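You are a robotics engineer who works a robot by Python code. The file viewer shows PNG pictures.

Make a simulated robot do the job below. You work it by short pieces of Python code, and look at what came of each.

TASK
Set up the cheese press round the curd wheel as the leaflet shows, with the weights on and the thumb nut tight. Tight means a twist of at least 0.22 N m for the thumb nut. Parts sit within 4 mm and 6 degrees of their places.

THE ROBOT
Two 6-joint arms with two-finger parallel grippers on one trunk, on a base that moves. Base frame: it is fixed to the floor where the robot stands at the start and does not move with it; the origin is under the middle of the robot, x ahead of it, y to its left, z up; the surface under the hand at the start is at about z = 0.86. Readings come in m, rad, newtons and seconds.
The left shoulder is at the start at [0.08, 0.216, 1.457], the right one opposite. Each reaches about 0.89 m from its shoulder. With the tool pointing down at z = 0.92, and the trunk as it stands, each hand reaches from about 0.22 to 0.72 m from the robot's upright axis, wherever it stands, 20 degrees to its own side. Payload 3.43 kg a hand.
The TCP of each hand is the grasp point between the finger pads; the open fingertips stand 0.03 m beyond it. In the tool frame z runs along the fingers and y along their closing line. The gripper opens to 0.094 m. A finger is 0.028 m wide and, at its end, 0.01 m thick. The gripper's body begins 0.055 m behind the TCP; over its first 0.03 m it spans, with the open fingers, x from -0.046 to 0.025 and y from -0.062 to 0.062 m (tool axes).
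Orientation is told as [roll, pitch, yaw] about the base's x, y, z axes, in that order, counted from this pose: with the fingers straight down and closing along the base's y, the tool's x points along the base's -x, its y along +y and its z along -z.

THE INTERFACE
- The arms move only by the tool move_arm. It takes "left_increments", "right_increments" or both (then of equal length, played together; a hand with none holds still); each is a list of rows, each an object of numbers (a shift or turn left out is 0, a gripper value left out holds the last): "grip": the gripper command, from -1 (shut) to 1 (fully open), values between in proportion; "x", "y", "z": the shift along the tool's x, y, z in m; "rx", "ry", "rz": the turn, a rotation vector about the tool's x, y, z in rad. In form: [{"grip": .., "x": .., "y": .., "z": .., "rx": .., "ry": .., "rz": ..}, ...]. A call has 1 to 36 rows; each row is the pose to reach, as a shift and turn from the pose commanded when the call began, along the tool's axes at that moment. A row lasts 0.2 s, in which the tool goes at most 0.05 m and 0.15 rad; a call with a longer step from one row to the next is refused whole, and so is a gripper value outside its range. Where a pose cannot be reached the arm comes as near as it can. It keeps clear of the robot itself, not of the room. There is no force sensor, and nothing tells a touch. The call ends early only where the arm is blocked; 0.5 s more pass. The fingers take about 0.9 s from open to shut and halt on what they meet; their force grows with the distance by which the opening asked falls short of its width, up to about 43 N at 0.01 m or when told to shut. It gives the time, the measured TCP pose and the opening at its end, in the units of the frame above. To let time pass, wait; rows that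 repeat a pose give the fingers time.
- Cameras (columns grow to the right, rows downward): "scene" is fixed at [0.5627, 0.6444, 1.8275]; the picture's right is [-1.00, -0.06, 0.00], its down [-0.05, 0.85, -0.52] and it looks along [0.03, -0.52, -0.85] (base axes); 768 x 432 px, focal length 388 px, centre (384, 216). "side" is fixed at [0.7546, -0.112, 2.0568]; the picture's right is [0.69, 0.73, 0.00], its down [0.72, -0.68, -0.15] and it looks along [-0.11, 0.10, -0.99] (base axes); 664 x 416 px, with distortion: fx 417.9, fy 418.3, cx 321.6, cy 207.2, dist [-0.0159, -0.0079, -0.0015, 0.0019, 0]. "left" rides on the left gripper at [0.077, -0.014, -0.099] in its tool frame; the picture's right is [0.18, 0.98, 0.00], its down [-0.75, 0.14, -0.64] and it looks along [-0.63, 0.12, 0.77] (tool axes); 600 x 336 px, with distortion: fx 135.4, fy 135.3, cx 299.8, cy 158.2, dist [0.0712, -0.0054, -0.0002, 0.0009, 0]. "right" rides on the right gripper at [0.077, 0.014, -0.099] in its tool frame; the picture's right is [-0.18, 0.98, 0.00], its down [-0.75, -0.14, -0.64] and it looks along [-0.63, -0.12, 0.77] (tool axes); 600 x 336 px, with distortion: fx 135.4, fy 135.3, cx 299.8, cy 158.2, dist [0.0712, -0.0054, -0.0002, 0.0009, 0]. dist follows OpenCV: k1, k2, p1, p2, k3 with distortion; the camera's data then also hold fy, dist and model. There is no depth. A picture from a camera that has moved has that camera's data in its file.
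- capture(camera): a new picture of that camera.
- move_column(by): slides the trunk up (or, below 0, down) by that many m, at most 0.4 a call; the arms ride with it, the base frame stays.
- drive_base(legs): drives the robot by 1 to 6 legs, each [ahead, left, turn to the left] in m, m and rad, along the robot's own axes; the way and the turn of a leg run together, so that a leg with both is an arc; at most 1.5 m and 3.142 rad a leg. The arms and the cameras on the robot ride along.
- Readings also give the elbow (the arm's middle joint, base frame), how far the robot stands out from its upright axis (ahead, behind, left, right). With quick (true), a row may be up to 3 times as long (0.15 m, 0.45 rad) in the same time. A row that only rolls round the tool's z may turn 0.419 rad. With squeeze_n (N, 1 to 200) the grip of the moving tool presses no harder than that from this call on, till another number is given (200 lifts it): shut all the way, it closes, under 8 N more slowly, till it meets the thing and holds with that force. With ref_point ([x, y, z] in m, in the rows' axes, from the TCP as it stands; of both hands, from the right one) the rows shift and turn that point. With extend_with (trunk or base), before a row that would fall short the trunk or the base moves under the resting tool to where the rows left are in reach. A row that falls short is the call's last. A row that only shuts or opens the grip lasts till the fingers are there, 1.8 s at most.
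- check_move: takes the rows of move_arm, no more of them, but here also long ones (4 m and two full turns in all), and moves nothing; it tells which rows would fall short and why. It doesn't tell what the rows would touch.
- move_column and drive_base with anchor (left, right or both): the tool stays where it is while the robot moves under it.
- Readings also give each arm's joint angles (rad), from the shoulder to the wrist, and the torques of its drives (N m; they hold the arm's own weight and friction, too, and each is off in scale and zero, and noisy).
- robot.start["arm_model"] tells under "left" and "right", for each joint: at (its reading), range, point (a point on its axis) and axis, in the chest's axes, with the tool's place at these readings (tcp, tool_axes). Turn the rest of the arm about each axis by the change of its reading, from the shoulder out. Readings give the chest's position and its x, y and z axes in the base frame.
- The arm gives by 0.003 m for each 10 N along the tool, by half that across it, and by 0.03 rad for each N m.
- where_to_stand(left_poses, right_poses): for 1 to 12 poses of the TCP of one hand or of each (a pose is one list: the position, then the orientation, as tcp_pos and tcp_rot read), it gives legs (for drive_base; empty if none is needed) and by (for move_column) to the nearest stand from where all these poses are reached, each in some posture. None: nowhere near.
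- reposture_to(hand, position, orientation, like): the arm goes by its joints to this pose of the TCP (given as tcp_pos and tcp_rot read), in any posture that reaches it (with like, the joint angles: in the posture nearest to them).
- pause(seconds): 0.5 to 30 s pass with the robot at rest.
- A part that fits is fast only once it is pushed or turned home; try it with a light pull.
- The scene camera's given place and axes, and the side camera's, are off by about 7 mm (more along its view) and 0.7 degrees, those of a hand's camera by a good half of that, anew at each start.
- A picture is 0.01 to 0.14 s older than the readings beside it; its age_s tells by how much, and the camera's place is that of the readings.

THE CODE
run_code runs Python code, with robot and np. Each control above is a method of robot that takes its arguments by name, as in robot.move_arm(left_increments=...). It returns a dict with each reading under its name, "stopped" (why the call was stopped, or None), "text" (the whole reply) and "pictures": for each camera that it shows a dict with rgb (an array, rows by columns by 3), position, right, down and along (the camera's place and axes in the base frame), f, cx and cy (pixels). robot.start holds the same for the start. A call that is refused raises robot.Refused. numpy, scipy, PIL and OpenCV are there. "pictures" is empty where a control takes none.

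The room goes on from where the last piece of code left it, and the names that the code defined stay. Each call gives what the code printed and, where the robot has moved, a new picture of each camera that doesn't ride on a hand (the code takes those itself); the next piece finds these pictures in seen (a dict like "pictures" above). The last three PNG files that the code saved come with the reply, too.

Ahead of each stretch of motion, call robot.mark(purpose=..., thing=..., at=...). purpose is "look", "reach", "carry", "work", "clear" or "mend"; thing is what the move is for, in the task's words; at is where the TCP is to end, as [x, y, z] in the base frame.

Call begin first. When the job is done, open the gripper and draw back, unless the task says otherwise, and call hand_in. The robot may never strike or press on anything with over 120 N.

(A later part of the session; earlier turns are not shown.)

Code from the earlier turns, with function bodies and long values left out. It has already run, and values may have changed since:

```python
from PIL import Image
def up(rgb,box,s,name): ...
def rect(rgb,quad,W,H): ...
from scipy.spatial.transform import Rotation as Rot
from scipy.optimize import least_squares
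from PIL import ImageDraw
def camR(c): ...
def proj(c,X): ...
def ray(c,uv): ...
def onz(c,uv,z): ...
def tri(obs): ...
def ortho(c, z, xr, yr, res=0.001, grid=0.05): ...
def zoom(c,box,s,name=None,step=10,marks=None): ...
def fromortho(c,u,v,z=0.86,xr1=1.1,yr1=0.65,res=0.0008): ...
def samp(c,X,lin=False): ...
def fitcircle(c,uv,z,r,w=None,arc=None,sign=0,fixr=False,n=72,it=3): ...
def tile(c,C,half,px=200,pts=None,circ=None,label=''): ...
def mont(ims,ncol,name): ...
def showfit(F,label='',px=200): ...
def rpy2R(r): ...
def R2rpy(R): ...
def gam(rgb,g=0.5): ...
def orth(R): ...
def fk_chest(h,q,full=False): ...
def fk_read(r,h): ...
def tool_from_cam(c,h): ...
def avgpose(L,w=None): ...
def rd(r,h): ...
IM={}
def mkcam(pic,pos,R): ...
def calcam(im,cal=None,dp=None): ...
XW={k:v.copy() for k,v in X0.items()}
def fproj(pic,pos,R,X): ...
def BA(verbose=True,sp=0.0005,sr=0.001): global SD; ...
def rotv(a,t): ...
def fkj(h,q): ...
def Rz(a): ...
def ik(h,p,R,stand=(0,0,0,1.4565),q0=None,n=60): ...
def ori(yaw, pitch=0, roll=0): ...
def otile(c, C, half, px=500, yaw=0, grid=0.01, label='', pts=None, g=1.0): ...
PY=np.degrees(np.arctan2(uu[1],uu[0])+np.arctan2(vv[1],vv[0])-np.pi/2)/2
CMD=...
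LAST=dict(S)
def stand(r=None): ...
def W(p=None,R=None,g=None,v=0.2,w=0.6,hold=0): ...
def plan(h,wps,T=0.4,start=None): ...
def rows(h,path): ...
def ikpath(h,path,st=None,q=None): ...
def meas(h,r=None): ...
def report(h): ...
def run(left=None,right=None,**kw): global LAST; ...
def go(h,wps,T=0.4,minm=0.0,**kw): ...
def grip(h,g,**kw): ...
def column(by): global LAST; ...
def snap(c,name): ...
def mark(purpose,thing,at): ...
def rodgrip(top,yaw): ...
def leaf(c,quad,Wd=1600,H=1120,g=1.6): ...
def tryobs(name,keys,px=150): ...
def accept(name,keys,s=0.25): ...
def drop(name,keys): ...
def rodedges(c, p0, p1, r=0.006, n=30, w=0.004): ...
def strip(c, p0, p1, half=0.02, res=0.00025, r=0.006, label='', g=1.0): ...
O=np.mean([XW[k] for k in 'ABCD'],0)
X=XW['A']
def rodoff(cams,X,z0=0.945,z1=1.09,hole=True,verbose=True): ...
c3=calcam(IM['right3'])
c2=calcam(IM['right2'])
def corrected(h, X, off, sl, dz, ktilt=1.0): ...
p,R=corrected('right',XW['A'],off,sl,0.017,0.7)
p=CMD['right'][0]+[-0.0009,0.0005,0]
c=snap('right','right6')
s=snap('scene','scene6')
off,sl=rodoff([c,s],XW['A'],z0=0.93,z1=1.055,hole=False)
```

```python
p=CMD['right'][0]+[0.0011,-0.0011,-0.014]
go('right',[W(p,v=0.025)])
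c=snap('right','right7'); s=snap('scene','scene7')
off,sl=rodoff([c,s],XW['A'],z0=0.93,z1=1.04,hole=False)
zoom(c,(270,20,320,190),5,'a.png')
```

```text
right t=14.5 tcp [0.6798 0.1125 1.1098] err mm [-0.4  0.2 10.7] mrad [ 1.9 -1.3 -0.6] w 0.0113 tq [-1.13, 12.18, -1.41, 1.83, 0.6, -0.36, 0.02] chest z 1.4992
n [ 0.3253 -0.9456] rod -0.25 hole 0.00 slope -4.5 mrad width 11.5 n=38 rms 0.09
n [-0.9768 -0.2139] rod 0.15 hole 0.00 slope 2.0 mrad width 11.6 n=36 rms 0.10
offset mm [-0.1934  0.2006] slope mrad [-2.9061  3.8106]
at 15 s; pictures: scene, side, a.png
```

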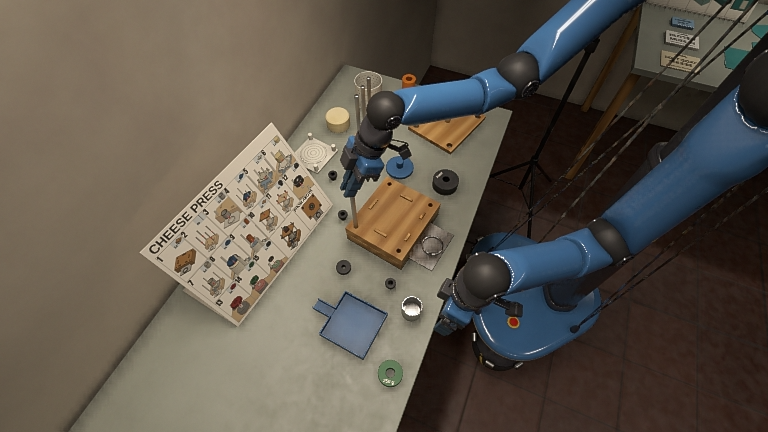

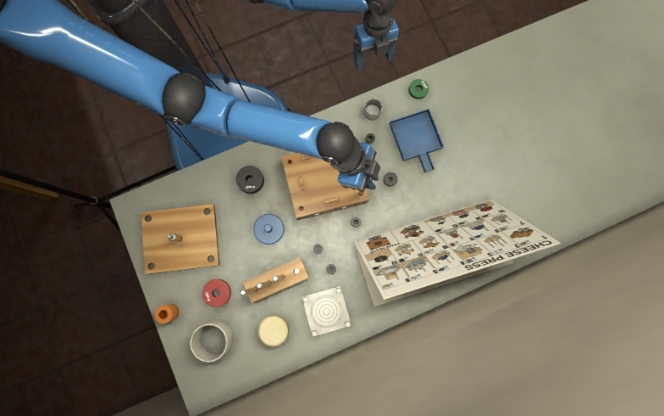

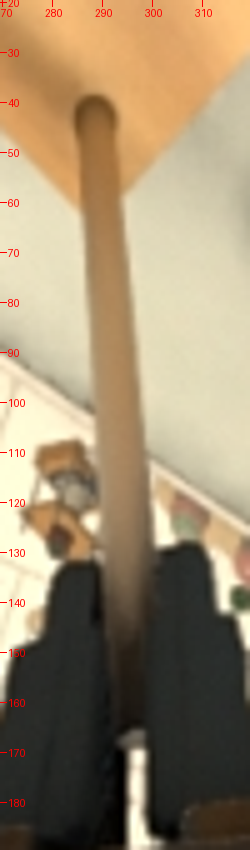

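```python
PYr=np.radians(PY); U=np.array([np.cos(PYr),np.sin(PYr),0]); V=np.array([-np.sin(PYr),np.cos(PYr),0])
def PF(u,v,z): return np.array([O[0],O[1],0])+u*U+v*V+[0,0,z]
def wall(c,p0,p1,z0,z1,res=0.00025,label='',g=1.0):
    p0=np.array([p0[0],p0[1],0.]);p1=np.array([p1[0],p1[1],0.]);L=np.linalg.norm(p1-p0);a=(p1-p0)/L
    Z,T=np.meshgrid(np.arange(z1,z0,-res),np.arange(0,L,res),indexing='ij')
    im=Image.fromarray((255*np.clip(samp(c,p0+T[...,None]*a+Z[...,None]*np.array([0,0,1.]))/255,0,1)**g).astype(np.uint8)); d=ImageDraw.Draw(im)
    for z in np.arange(np.ceil(z0*100)/100,z1,0.01):
        d.text((0,(z1-z)/res-5),'%.0f'%(z*1e3),fill=(255,0,0))
        for t in np.arange(0,L,0.01): d.point((t/res,(z1-z)/res),fill=(255,0,255))
    d.text((30,2),label,fill=(255,0,0)); return im
mont([wall(calcam(IM['right0']),PF(.11,-.1045,0),PF(-.11,-.1045,0),0.84,0.935,g=.6),wall(calcam(IM['scene1']),PF(.11,.1045,0),PF(-.11,.1045,0),0.84,0.935,g=.6),wall(calcam(IM['left1']),PF(-.089,.11,0),PF(-.089,-.11,0),0.84,0.935,g=.6)],1,'a.png')
```

```text
at 15 s; pictures: a.png
```

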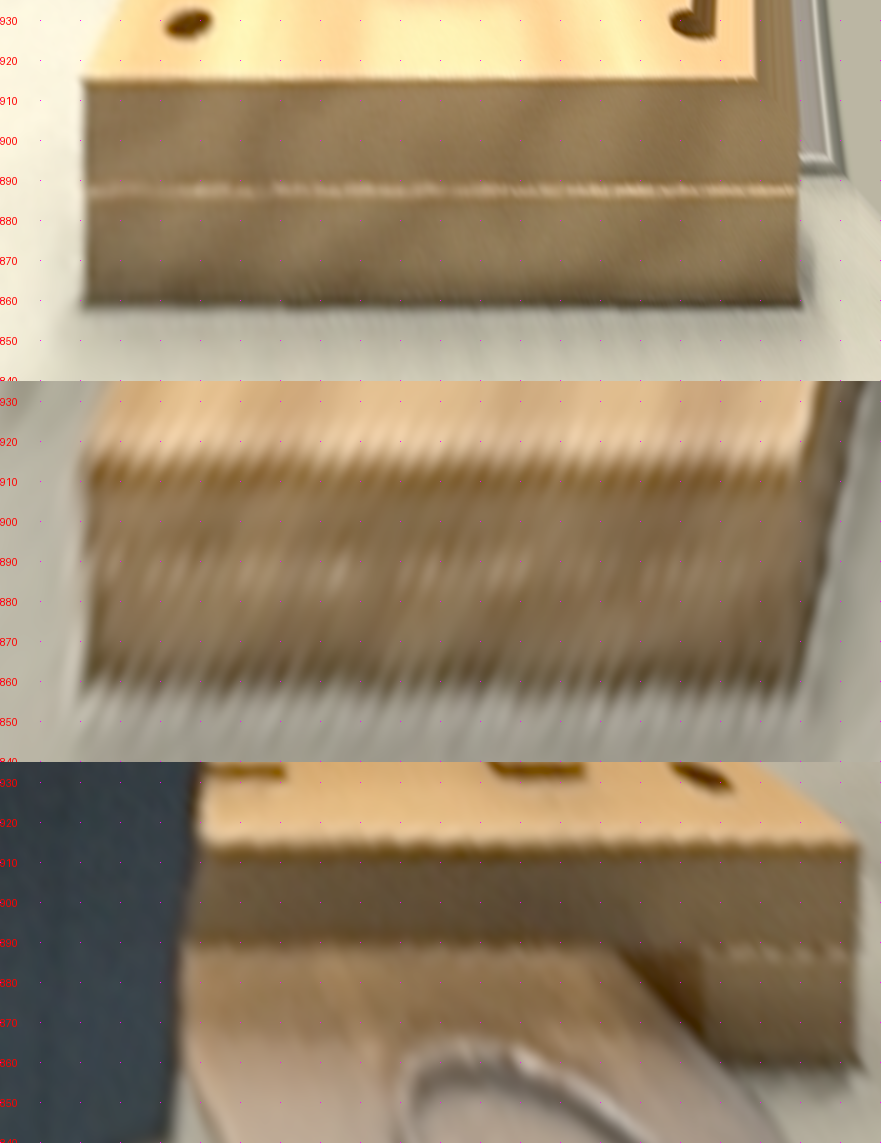

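```python
mark('work','first post',CMD['right'][0]+[0,0,0.0107])
go('right',[W(CMD['right'][0]+[0.0003,-0.0004,0.0137],v=0.03)])
c=snap('right','right8')
mont([zoom(calcam(IM['right7']),(270,20,320,190),5),zoom(c,(270,20,320,190),5)],2,'a.png')
```

```text
right t=15.6 tcp [0.68   0.1122 1.1102] err mm [-0.6  0.3 -2.5] mrad [ 2.4 -1.7 -0.4] w 0.0113 tq [-0.68, 27.44, -1.76, 9.82, 0.06, 0.87, 0.07] chest z 1.4993
at 16 s; pictures: scene, side, a.png
```

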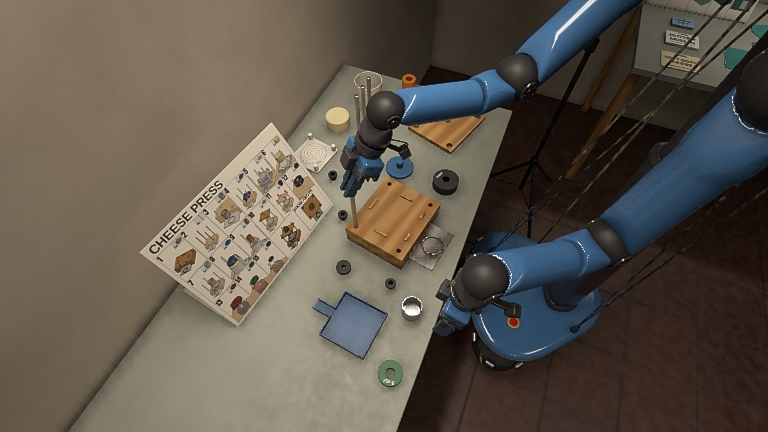

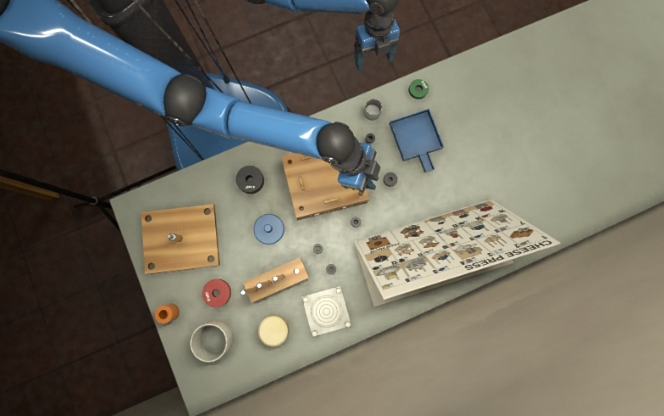

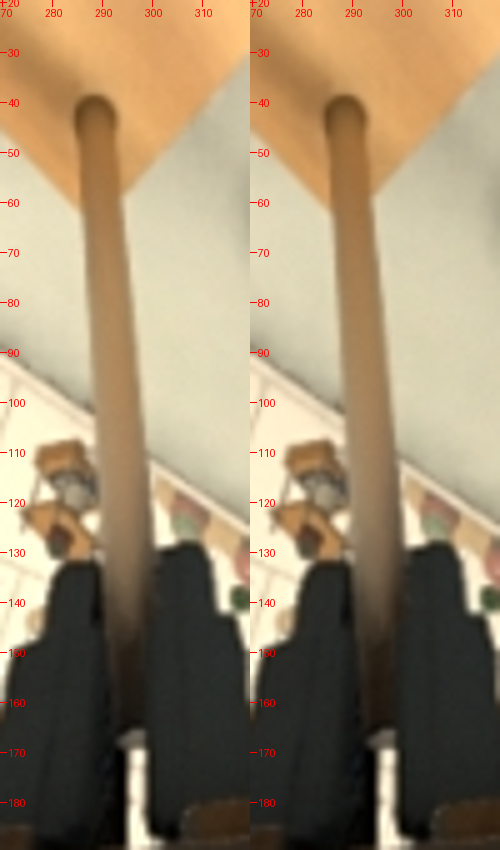

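```python
def release_and_fetch(rk,name,yaw=-5):
    p0=CMD['right'][0].copy()
    pg,Rg=rodgrip(XW[rk]+[0,-0.0002,0],yaw)
    mark('clear','post',p0+[0,0,0.05])
    grip('right',0.026)
    mark('reach',name,pg)
    up1=np.array([p0[0],p0[1],1.175]); up2=np.array([pg[0],pg[1],1.15])
    go('right',[W(up1,v=0.15),W(up2+[0,0,0.01],Rg,v=0.2),W(pg+[0,0,0.03],v=0.12),W(pg,v=0.06)])
    return pg
def carry_rod(pg,hk,yaw,name,via=None):
    grip('right',0.0); assert 0.009<LAST['right_gripper_width']<0.0135
    pa,Ra=rodgrip([*XW[hk][:2],1.1525],yaw)
    mark('carry',name,pa-[0,0,0.036])
    go('right',[W(pg+[0,0,0.05],v=0.09),W(pg+[0,0,0.085],v=0.14)]+([W(via,v=0.2)] if via is not None else [])+[W(pa+[0,0,0.025],Ra,v=0.2),W(pa,v=0.05)])
def look_rod(hk,tag,z1=1.08):
    c=snap('right','right'+tag); s=snap('scene','scene'+tag); X=XW[hk]
    r=rodoff([c,s],X,z0=0.94,z1=z1)
    mont([strip(cc,[X[0],X[1],1.13],[X[0],X[1],0.895],half=0.025,label=n) for cc,n in ((c,'right'),(s,'scene'))]+[zoom(c,(0,0,600,336),2,step=0)],3,'a.png')
    return r
pg=release_and_fetch('r2','second post')
c=snap('right','right9'); zoom(c,(250,100,350,200),5,'b.png')
rodoff([c,calcam(IM['scene0'])],XW['r2'],0.92,1.05,False)
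```

```text
right t=16.7 tcp [0.6799 0.1115 1.1142] err mm [-0.7 -0.4  1.4] mrad [ 2.4 -1.5  0. ] w 0.0266 tq [-0.4, 22.47, -1.93, 6.99, -0.01, 0.49, -0.03] chest z 1.5001
right t=20.4 tcp [ 0.6971 -0.2005  1.0892] err mm [-0.6  1.   1.6] mrad [2.8 0.3 5.5] w 0.0266 tq [0.24, 19.58, -2.05, 7.79, 0.07, 0.6, -0.07] chest z 1.5001
n [-0.225  -0.9744] rod -0.34 hole 0.00 slope -2.1 mrad width 11.7 n=33 rms 0.08
n [-0.9874 -0.1583] rod -0.09 hole 0.00 slope 12.1 mrad width 11.6 n=26 rms 0.28
offset mm [0.0391 0.3385] slope mrad [-13.0946   5.163 ]
at 20 s; pictures: scene, side, b.png
```

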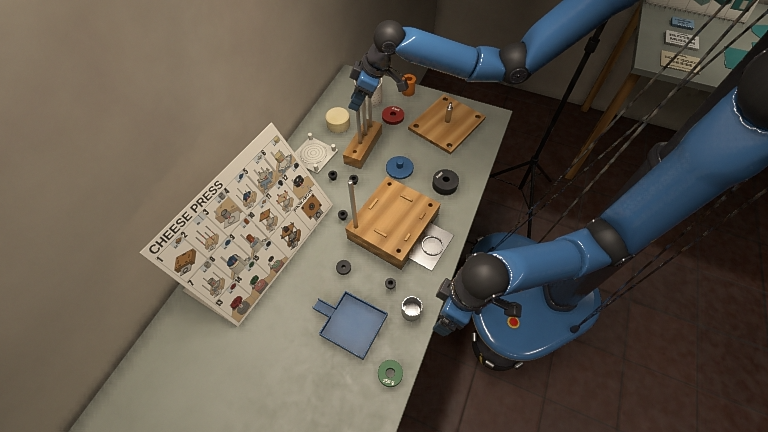

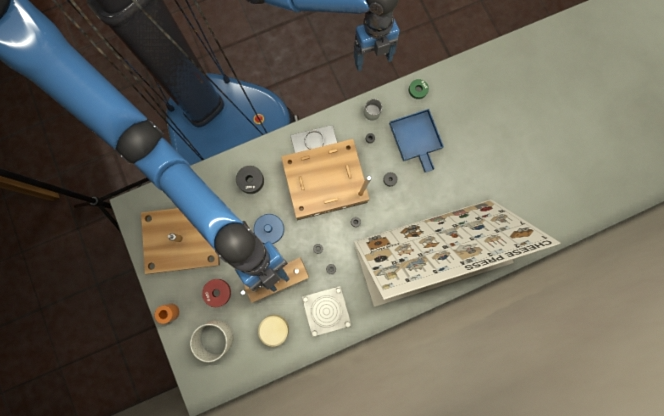

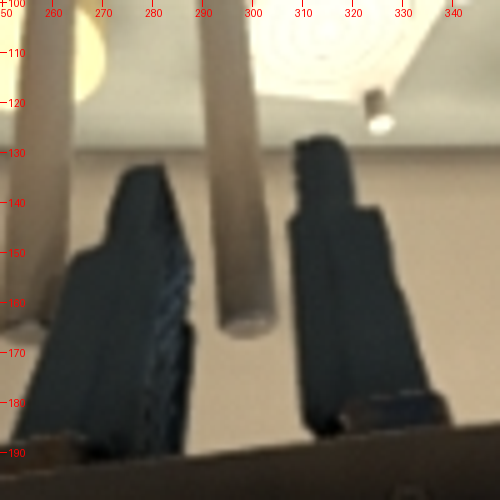

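```python
carry_rod(pg,'D',38,'second post')
off,sl=look_rod('D','10')
```

```text
right t=21.1 tcp [ 0.697  -0.2006  1.0893] err mm [-0.7  0.8  1.7] mrad [ 1.1 -0.3 -3.4] w 0.0114 tq [0.03, 19.94, -1.87, 7.42, 0.02, 0.56, -0.05] chest z 1.5001
right t=25.3 tcp [0.5595 0.1782 1.1487] err mm [-1.1  2.4  2.2] mrad [-2.8  4.2 -3.2] w 0.0114 tq [-0.45, 21.8, -1.54, 7.41, -0.03, 0.71, 0.02] chest z 1.5001
n [ 0.4778 -0.8785] rod -1.04 hole -1.05 slope -3.4 mrad width 11.5 n=34 rms 0.09
n [-1.      0.0069] rod 1.72 hole 0.01 slope 2.3 mrad width 11.6 n=38 rms 0.17
offset mm [-1.7163 -0.9455] slope mrad [-2.3294  2.6587]
at 25 s; pictures: scene, side
```

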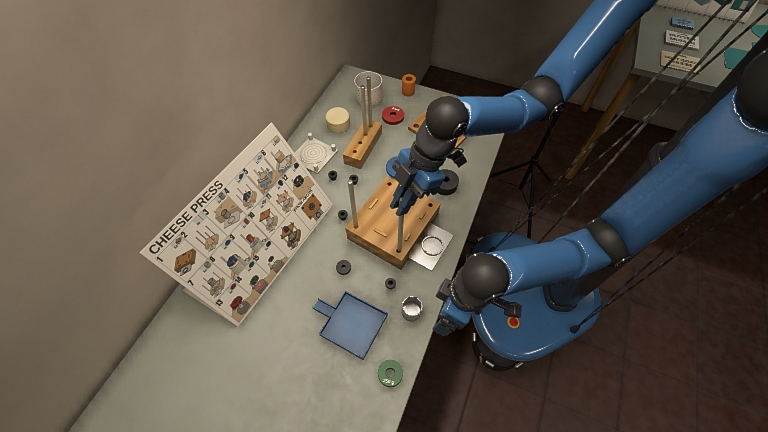

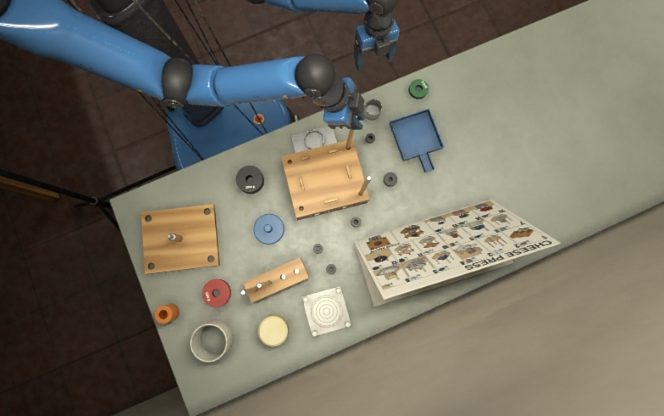

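View /workdir/runs/start0/a.png

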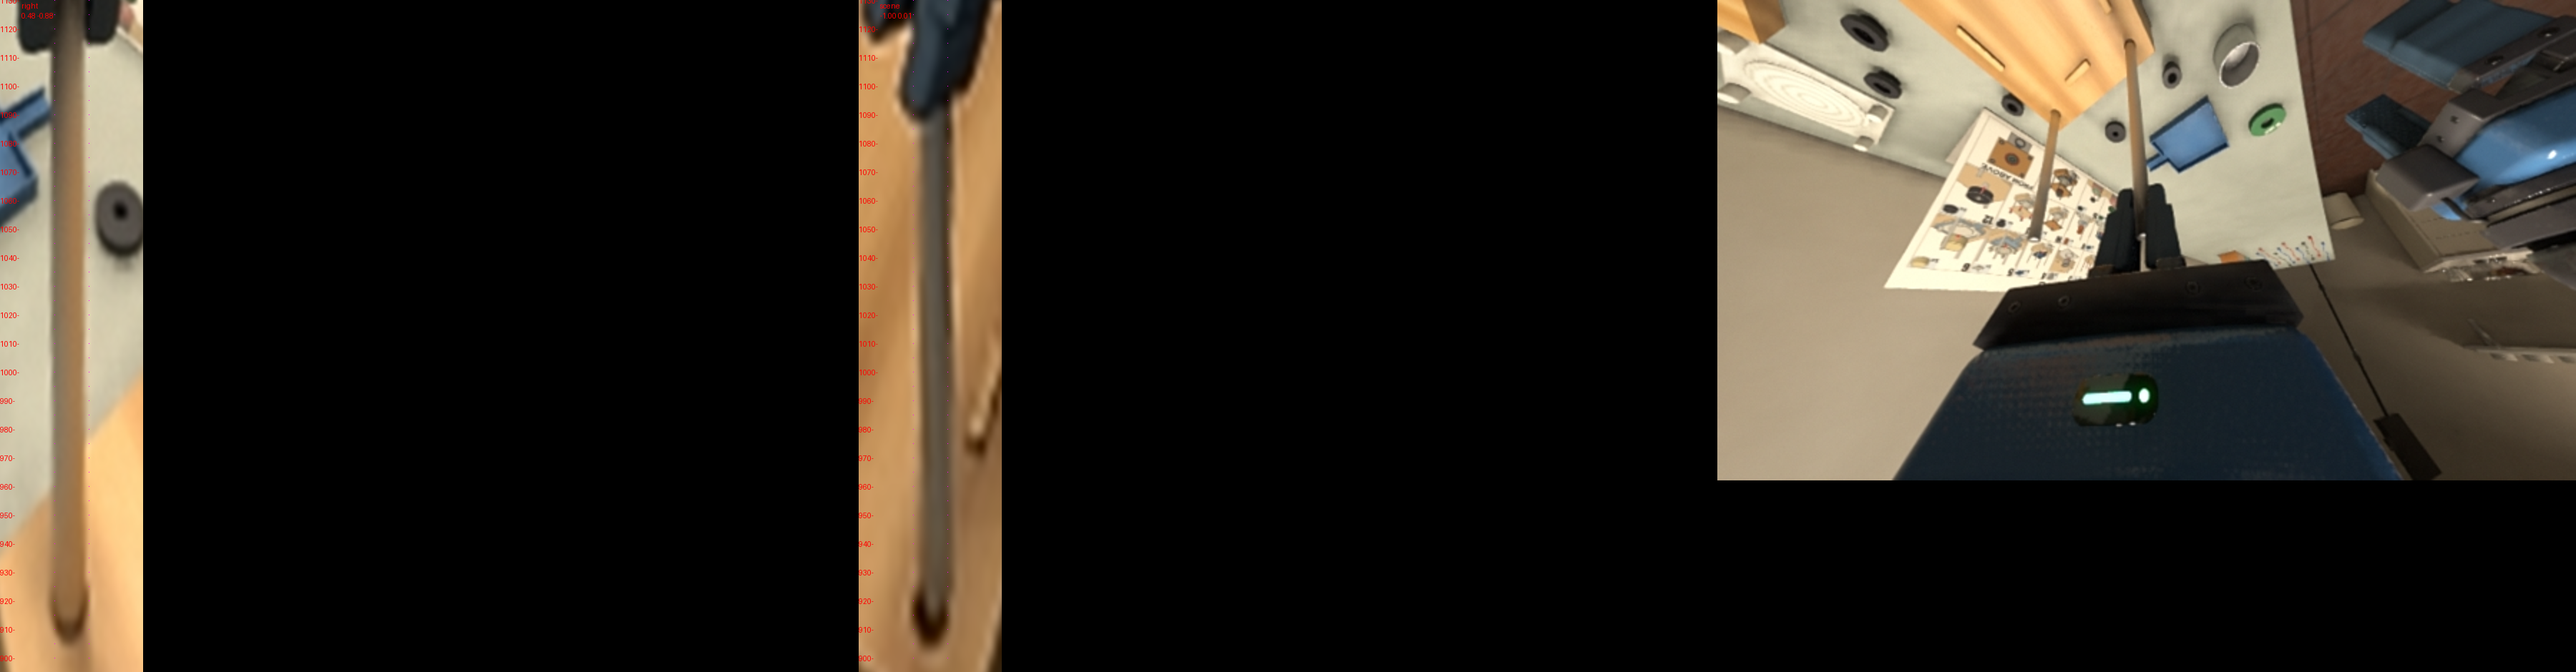

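```python
def insert_rod(off,sl,name):
    h='right'; e0=(meas(h)[0]-CMD[h][0])[2]; p=CMD[h][0]-[off[0],off[1],0]
    go(h,[W(p-[0,0,0.003],v=0.012),W(p-[0,0,0.019],v=0.035)])
    e1=(meas(h)[0]-CMD[h][0])[2]
    if e1-e0>0.0025: raise RuntimeError('tip rests on something')
    q=np.array([p[0]-0.1*sl[0],p[1]-0.1*sl[1],1.110-e0-0.010])
    mark('work',name,q+[0,0,0.01])
    go(h,[W(q+[0,0,0.008],v=0.04),W(q,v=0.02)])
    zs=meas(h)[0][2]; tq=LAST['right_joint torques'][1]
    go(h,[W([q[0],q[1],zs-e0+0.0035],v=0.035)])
    print('seat z',zs,'rose in the pull by %.1f mm'%((meas(h)[0][2]-zs)*1e3))
insert_rod(off,sl,'second post')
c=snap('right','right11'); s=snap('scene','scene11')
rodoff([c,s],XW['D'],z0=0.93,z1=1.04,hole=False)
zoom(c,(270,20,320,190),4,'a.png')
```

```text
right t=26.8 tcp [0.5627 0.1766 1.1284] err mm [ 0.4 -0.2  0.9] mrad [ 2.1  5.4 -3. ] w 0.0114 tq [0.7, 22.75, -1.72, 8.43, -0.37, 0.85, -0.09] chest z 1.5001
right t=28.4 tcp [0.5598 0.1785 1.1125] err mm [-2.8  1.9 14.7] mrad [ 4.  -4.  -2.6] w 0.0114 tq [1.51, 8.72, -1.96, -0.29, -0.5, -0.36, -0.15] chest z 1.5001
right t=29.5 tcp [0.5609 0.1775 1.1125] err mm [-1.6  0.9 -1.4] mrad [ 3.5 -4.4 -3. ] w 0.0114 tq [1.57, 23.09, -1.69, 9.14, -0.91, 1.07, -0.01] chest z 1.4994
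seat z 1.1125029419325083 rose in the pull by -0.0 mm
n [ 0.487  -0.8734] rod -0.06 hole 0.00 slope -4.1 mrad width 11.5 n=34 rms 0.10
n [-1.      0.0069] rod 0.38 hole 0.00 slope -3.9 mrad width 11.7 n=38 rms 0.20
offset mm [-0.3851 -0.144 ] slope mrad [3.9292 6.9088]
at 30 s; pictures: scene, side, a.png
```

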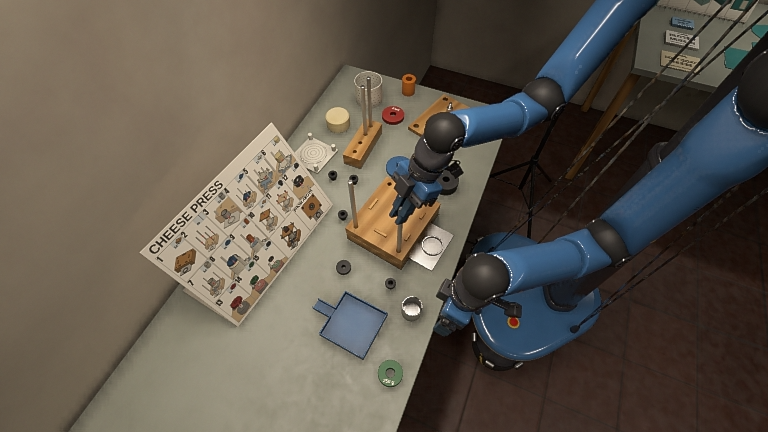

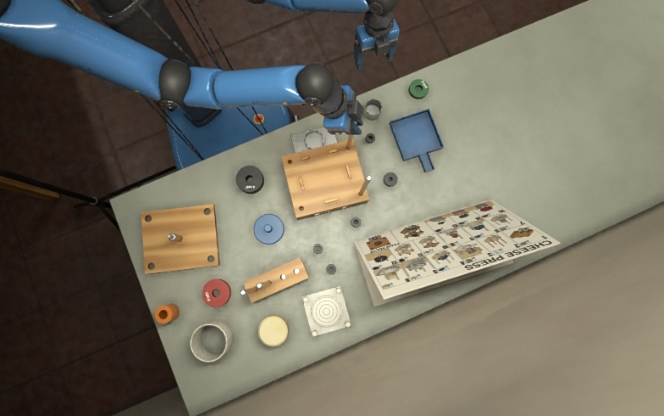

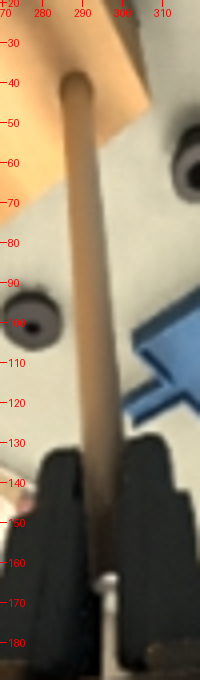

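```python
def look_rod(hk,tag,z1=1.08):
    c=snap('right','right'+tag); s=snap('scene','scene'+tag); X=XW[hk]
    r=rodoff([c,s],X,z0=0.94,z1=z1)
    mont([strip(cc,[X[0],X[1],1.13],[X[0],X[1],0.895],half=0.025,label=n) for cc,n in ((c,'right'),(s,'scene'))],2,'a.png')
    zoom(c,(0,0,600,336),2,'b.png',step=0)
    return r
pg=release_and_fetch('r3','third post')
c=snap('right','right12'); zoom(c,(250,100,350,200),4,'c.png')
assert np.linalg.norm(meas('right')[0]-pg)<0.003
carry_rod(pg,'B',19,'third post')
off,sl=look_rod('B','13')
```

```text
right t=30.5 tcp [0.5627 0.1767 1.1144] err mm [0.2 0.2 0.5] mrad [ 4.5 -4.3 -2.9] w 0.0264 tq [-0.23, 19.96, -1.79, 7.06, 0.08, 0.53, -0.03] chest z 1.5004
right t=34.8 tcp [ 0.6843 -0.2376  1.0895] err mm [-0.1  1.7  1.8] mrad [ 1.5 -0.5  3.3] w 0.0264 tq [0.1, 19.15, -1.74, 7.31, 0.01, 0.6, 0.03] chest z 1.5004
right t=35.5 tcp [ 0.6843 -0.2376  1.0889] err mm [0.  1.6 1.3] mrad [1.6 0.5 3.3] w 0.0114 tq [-0.5, 18.77, -1.8, 7.7, 0.01, 0.56, 0.01] chest z 1.5004
right t=38.9 tcp [ 0.5965 -0.0379  1.1477] err mm [ 0.8 -0.3  1.1] mrad [-0.8  0.2 -2.8] w 0.0114 tq [0.01, 17.99, -1.19, 7.57, 0.03, 0.67, -0.07] chest z 1.5004
n [ 0.1894 -0.9819] rod 2.26 hole 0.52 slope -6.1 mrad width 11.4 n=40 rms 0.08
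n [-0.9988 -0.0482] rod 1.07 hole 0.09 slope 3.0 mrad width 12.6 n=17 rms 0.10
offset mm [-0.8927 -1.9457] slope mrad [-3.3031  5.5565]
at 39 s; pictures: scene, side, c.png, a.png, b.png
```

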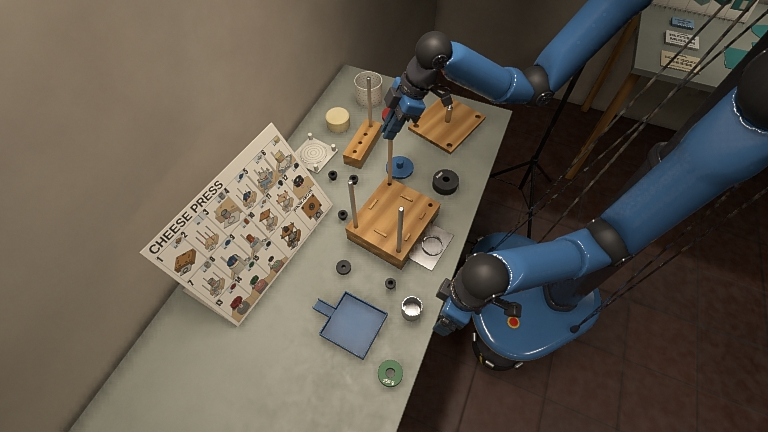

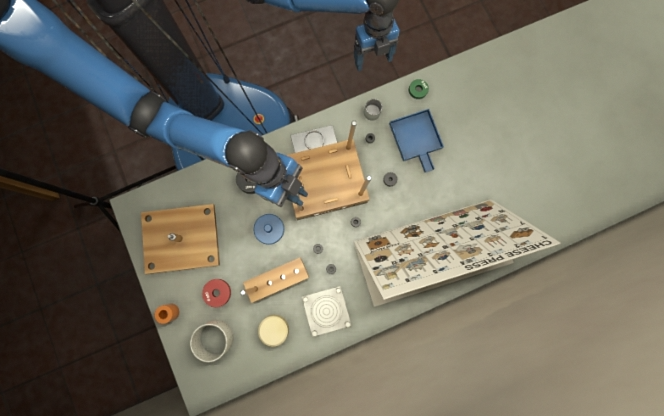

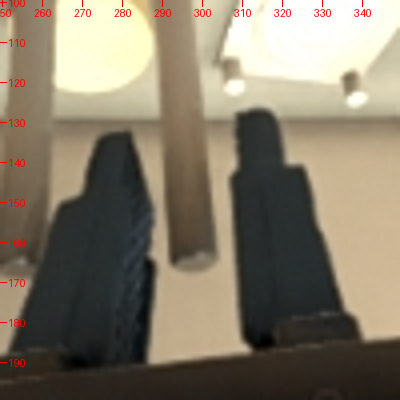

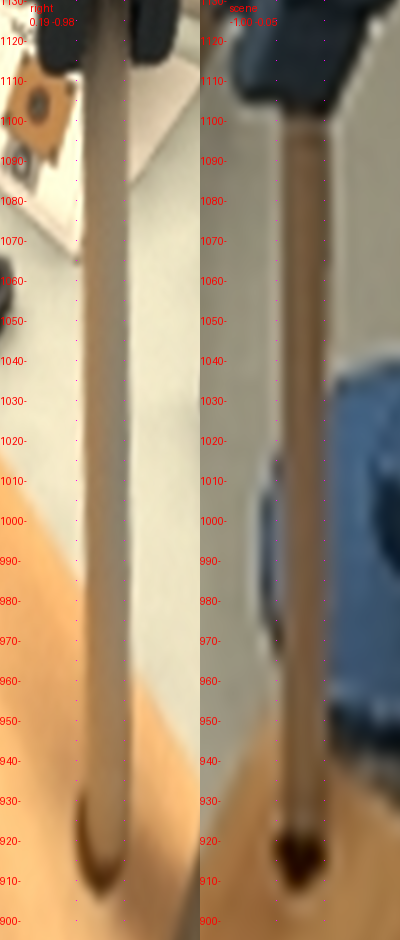

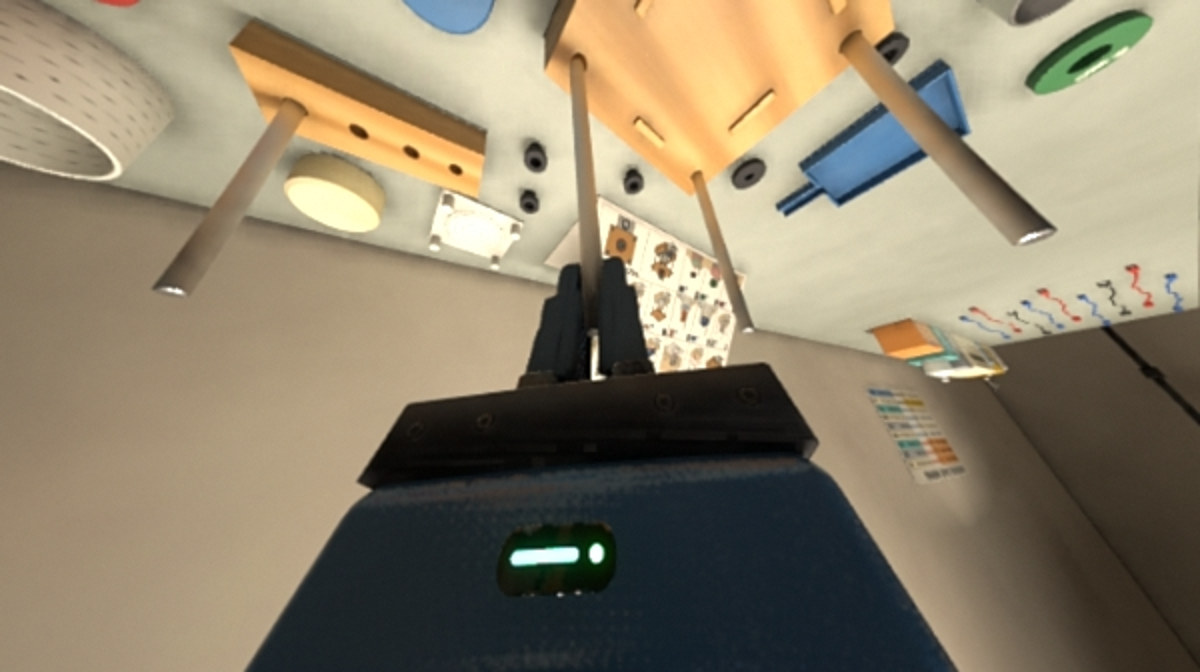

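```python
def insert_rod(off,sl,name,zseat=1.112):
    h='right'; e0=0.001; p=CMD[h][0]-0.9*np.array([off[0],off[1],0])
    go(h,[W(p-[0,0,0.003],v=0.012),W(p-[0,0,0.019],v=0.035)])
    e1=(meas(h)[0]-CMD[h][0])[2]
    if e1-e0>0.003: raise RuntimeError('tip rests on something')
    q=np.array([p[0]-0.1*sl[0],p[1]-0.1*sl[1],zseat-e0-0.011])
    mark('work',name,q+[0,0,0.011])
    go(h,[W(q+[0,0,0.009],v=0.04),W(q,v=0.02)])
    zs=meas(h)[0][2]
    go(h,[W([q[0],q[1],zs-e0+0.0035],v=0.035)])
    rose=meas(h)[0][2]-zs
    print('seat z',zs,'rose in the pull by %.1f mm'%(rose*1e3))
    assert abs(zs-zseat)<0.002 and rose<0.0015
insert_rod(off,sl,'third post')
c=snap('right','right14')
pg=release_and_fetch('r4','fourth post')
c=snap('right','right15'); zoom(c,(250,100,350,200),4,'c.png')
assert np.linalg.norm(meas('right')[0]-pg)<0.003
carry_rod(pg,'C',31,'fourth post')
off,sl=look_rod('C','16')
```

```text
right t=40.4 tcp [ 0.597  -0.0351  1.128 ] err mm [0.5 0.7 0.5] mrad [-0.8  1.3 -2.8] w 0.0114 tq [-0.01, 17.3, -1.38, 8.0, -0.01, 0.74, 0.06] chest z 1.5004
right t=41.9 tcp [ 0.5959 -0.0361  1.1126] err mm [-0.9  0.3 12.6] mrad [ 0.5 -3.6 -4.1] w 0.0114 tq [-0.31, 4.05, -1.91, -0.59, -0.05, -1.01, -0.06] chest z 1.5002
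right t=43.1 tcp [ 0.5961 -0.036   1.1128] err mm [-0.7  0.4 -2.3] mrad [ 0.6 -2.2 -3.3] w 0.0114 tq [0.53, 22.92, -1.75, 11.46, -0.28, 1.56, -0.05] chest z 1.4994
seat z 1.112570457165352 rose in the pull by 0.2 mm
right t=44.2 tcp [ 0.5972 -0.0354  1.1163] err mm [0.4 1.  1.3] mrad [ 0.9 -3.4 -4.3] w 0.0265 tq [0.08, 15.98, -1.75, 6.62, 0.04, 0.47, 0.0] chest z 1.4996
right t=47.6 tcp [ 0.6691 -0.2768  1.0887] err mm [-1.5 -0.5  1. ] mrad [-0.1  2.3  4. ] w 0.0265 tq [-0.24, 18.14, -1.39, 7.65, 0.02, 0.53, 0.0] chest z 1.4996
right t=48.3 tcp [ 0.6693 -0.2764  1.0883] err mm [-1.3 -0.1  0.6] mrad [1.8 2.1 4.8] w 0.0115 tq [0.44, 18.33, -1.81, 7.15, -0.08, 0.51, -0.09] chest z 1.4996
right t=52.2 tcp [0.4781 0.0291 1.1478] err mm [0.5 1.1 1.2] mrad [-2.5  0.8 -1.9] w 0.0114 tq [0.54, 14.08, -2.14, 7.37, 0.06, 0.72, -0.07] chest z 1.4996
n [ 0.387  -0.9221] rod 1.71 hole -0.34 slope -4.3 mrad width 11.2 n=40 rms 0.09
n [-0.9902  0.1397] rod -1.77 hole 0.03 slope 5.7 mrad width 11.8 n=27 rms 0.18
offset mm [ 1.6002 -1.5543] slope mrad [-5.4038  2.4264]
at 52 s; pictures: scene, side, c.png, a.png, b.png
```

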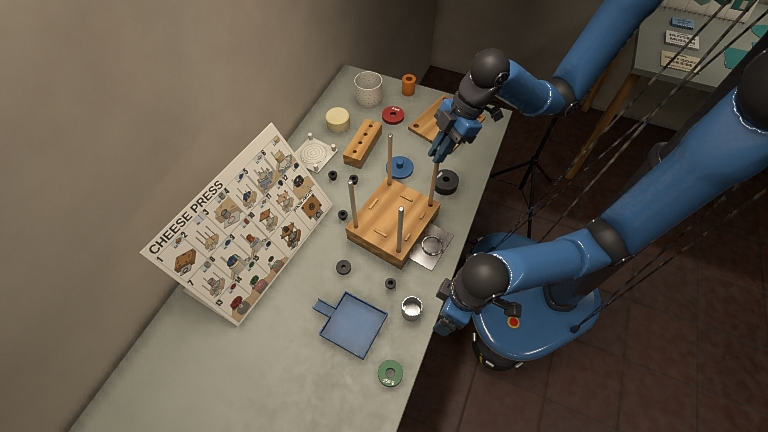

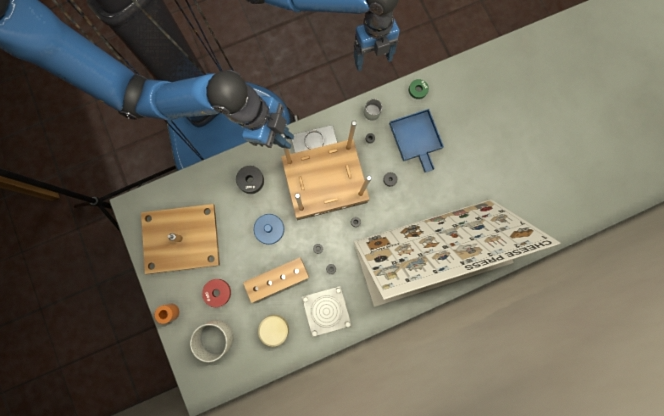

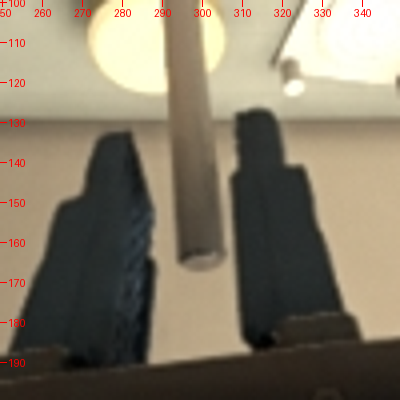

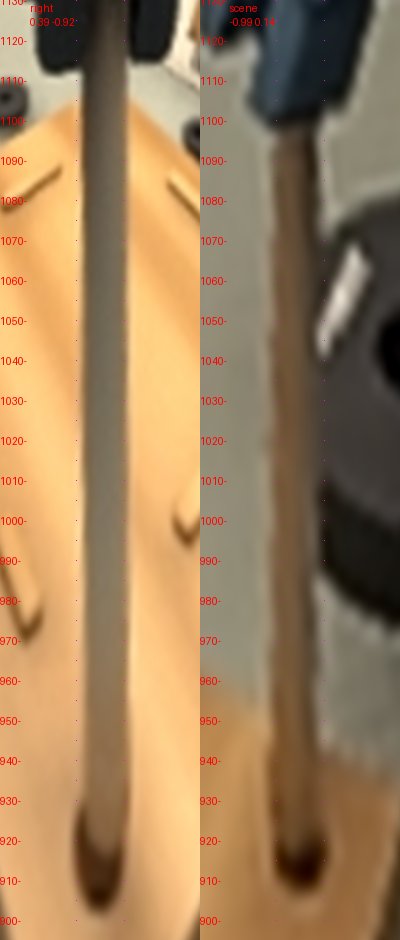

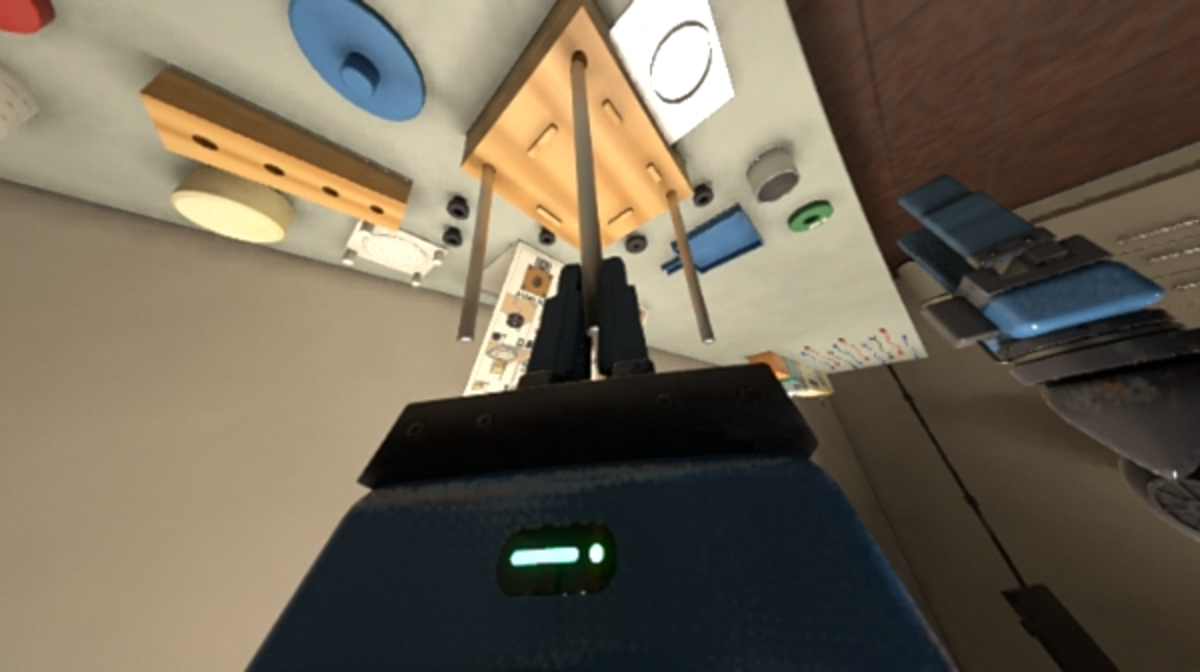

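```python
insert_rod(off,sl,'fourth post')
c=snap('right','right17'); s=snap('scene','scene17'); d=snap('side','side17')
ims=[]
for k in 'ABD':
    X=XW[k]
    for cc,n in ((calcam(IM['right16']),'r16'),(c,'r17'),(s,'scene')): ims.append(strip(cc,[X[0],X[1],1.135],[X[0],X[1],0.895],half=0.018,label=k+n))
X=XW['C']; ims.append(strip(c,[X[0],X[1],1.135],[X[0],X[1],0.895],half=0.018,label='C'))
mont(ims,10,'a.png')
```

```text
right t=53.9 tcp [0.4751 0.0297 1.1282] err mm [-1.1  0.3  0.7] mrad [-3.5 -2.2 -1.6] w 0.0114 tq [0.02, 12.93, -1.69, 7.22, -0.11, 0.55, 0.01] chest z 1.4996
right t=55.4 tcp [0.4769 0.0309 1.1129] err mm [ 0.2  1.8 12.9] mrad [ 2.2 -3.5 -1.7] w 0.0114 tq [-1.47, -1.23, -1.97, -1.81, 0.34, -2.13, -0.02] chest z 1.5006
right t=56.7 tcp [0.4771 0.0305 1.113 ] err mm [ 0.4  1.4 -2.5] mrad [ 2.1 -1.5 -1.3] w 0.0114 tq [1.12, 15.42, -1.69, 10.45, -0.41, 0.62, -0.17] chest z 1.5
seat z 1.1129228619566551 rose in the pull by 0.0 mm
at 57 s; pictures: scene, side, a.png
```

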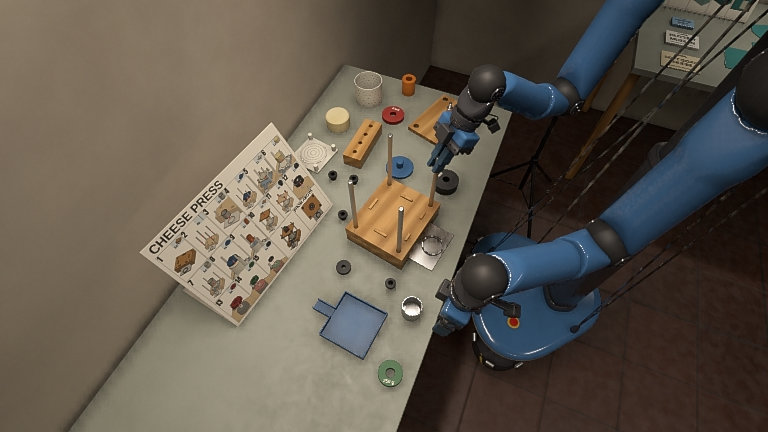

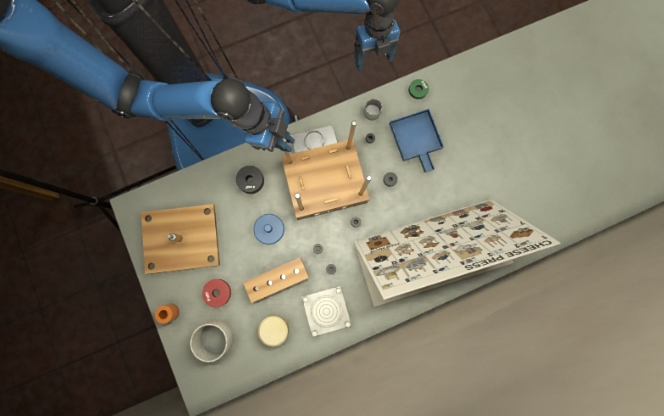

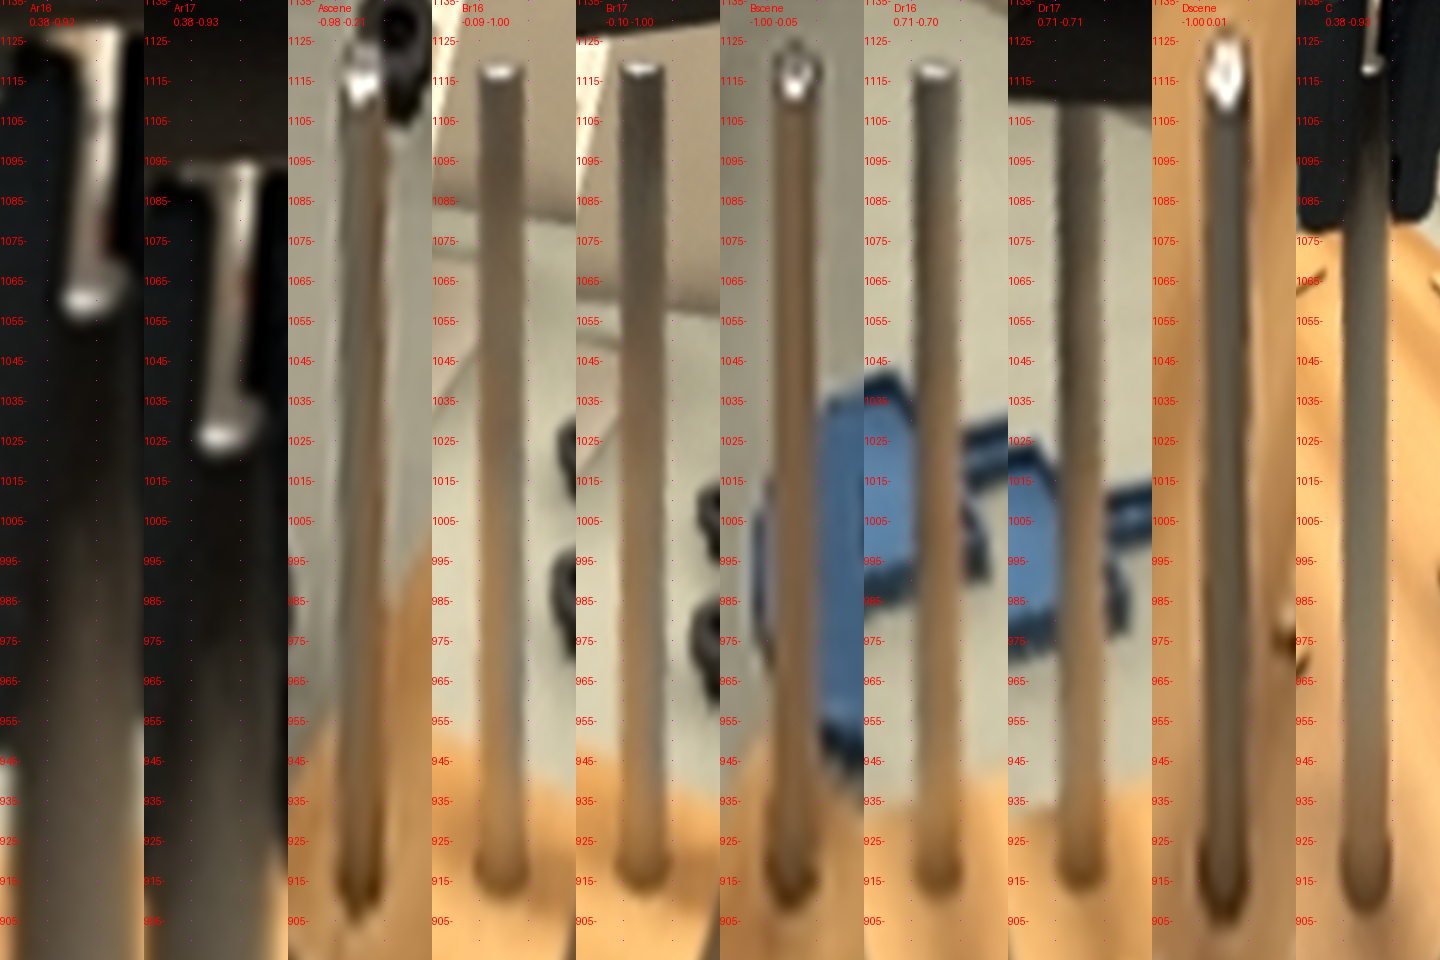

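```python
ims=tryobs('right4','u2 u4 nut p1 p2 p3 p4',140)+tryobs('right10','u1 u2 u3 u4 nut cup green p1 p4',140)+tryobs('right13','u2 u3 u4 nut green curd p1 p2 p3 p4',140)+tryobs('right14','u2 u3 u4 nut green curd p1 p2 p3 p4',140)+tryobs('right16','u2 u3 u4 nut cup green curd foll knob ring p1 p2',140)+tryobs('right17','u3 u4 nut cup green curd foll knob ring p1 p2',140)+tryobs('right2','u3 u4 curd p2 p3 p4 mould',140)+tryobs('right15','p1 p2 p3 p4 mould u4',140)
mont(ims,11,'a.png')
```

```text
at 57 s; pictures: a.png
```

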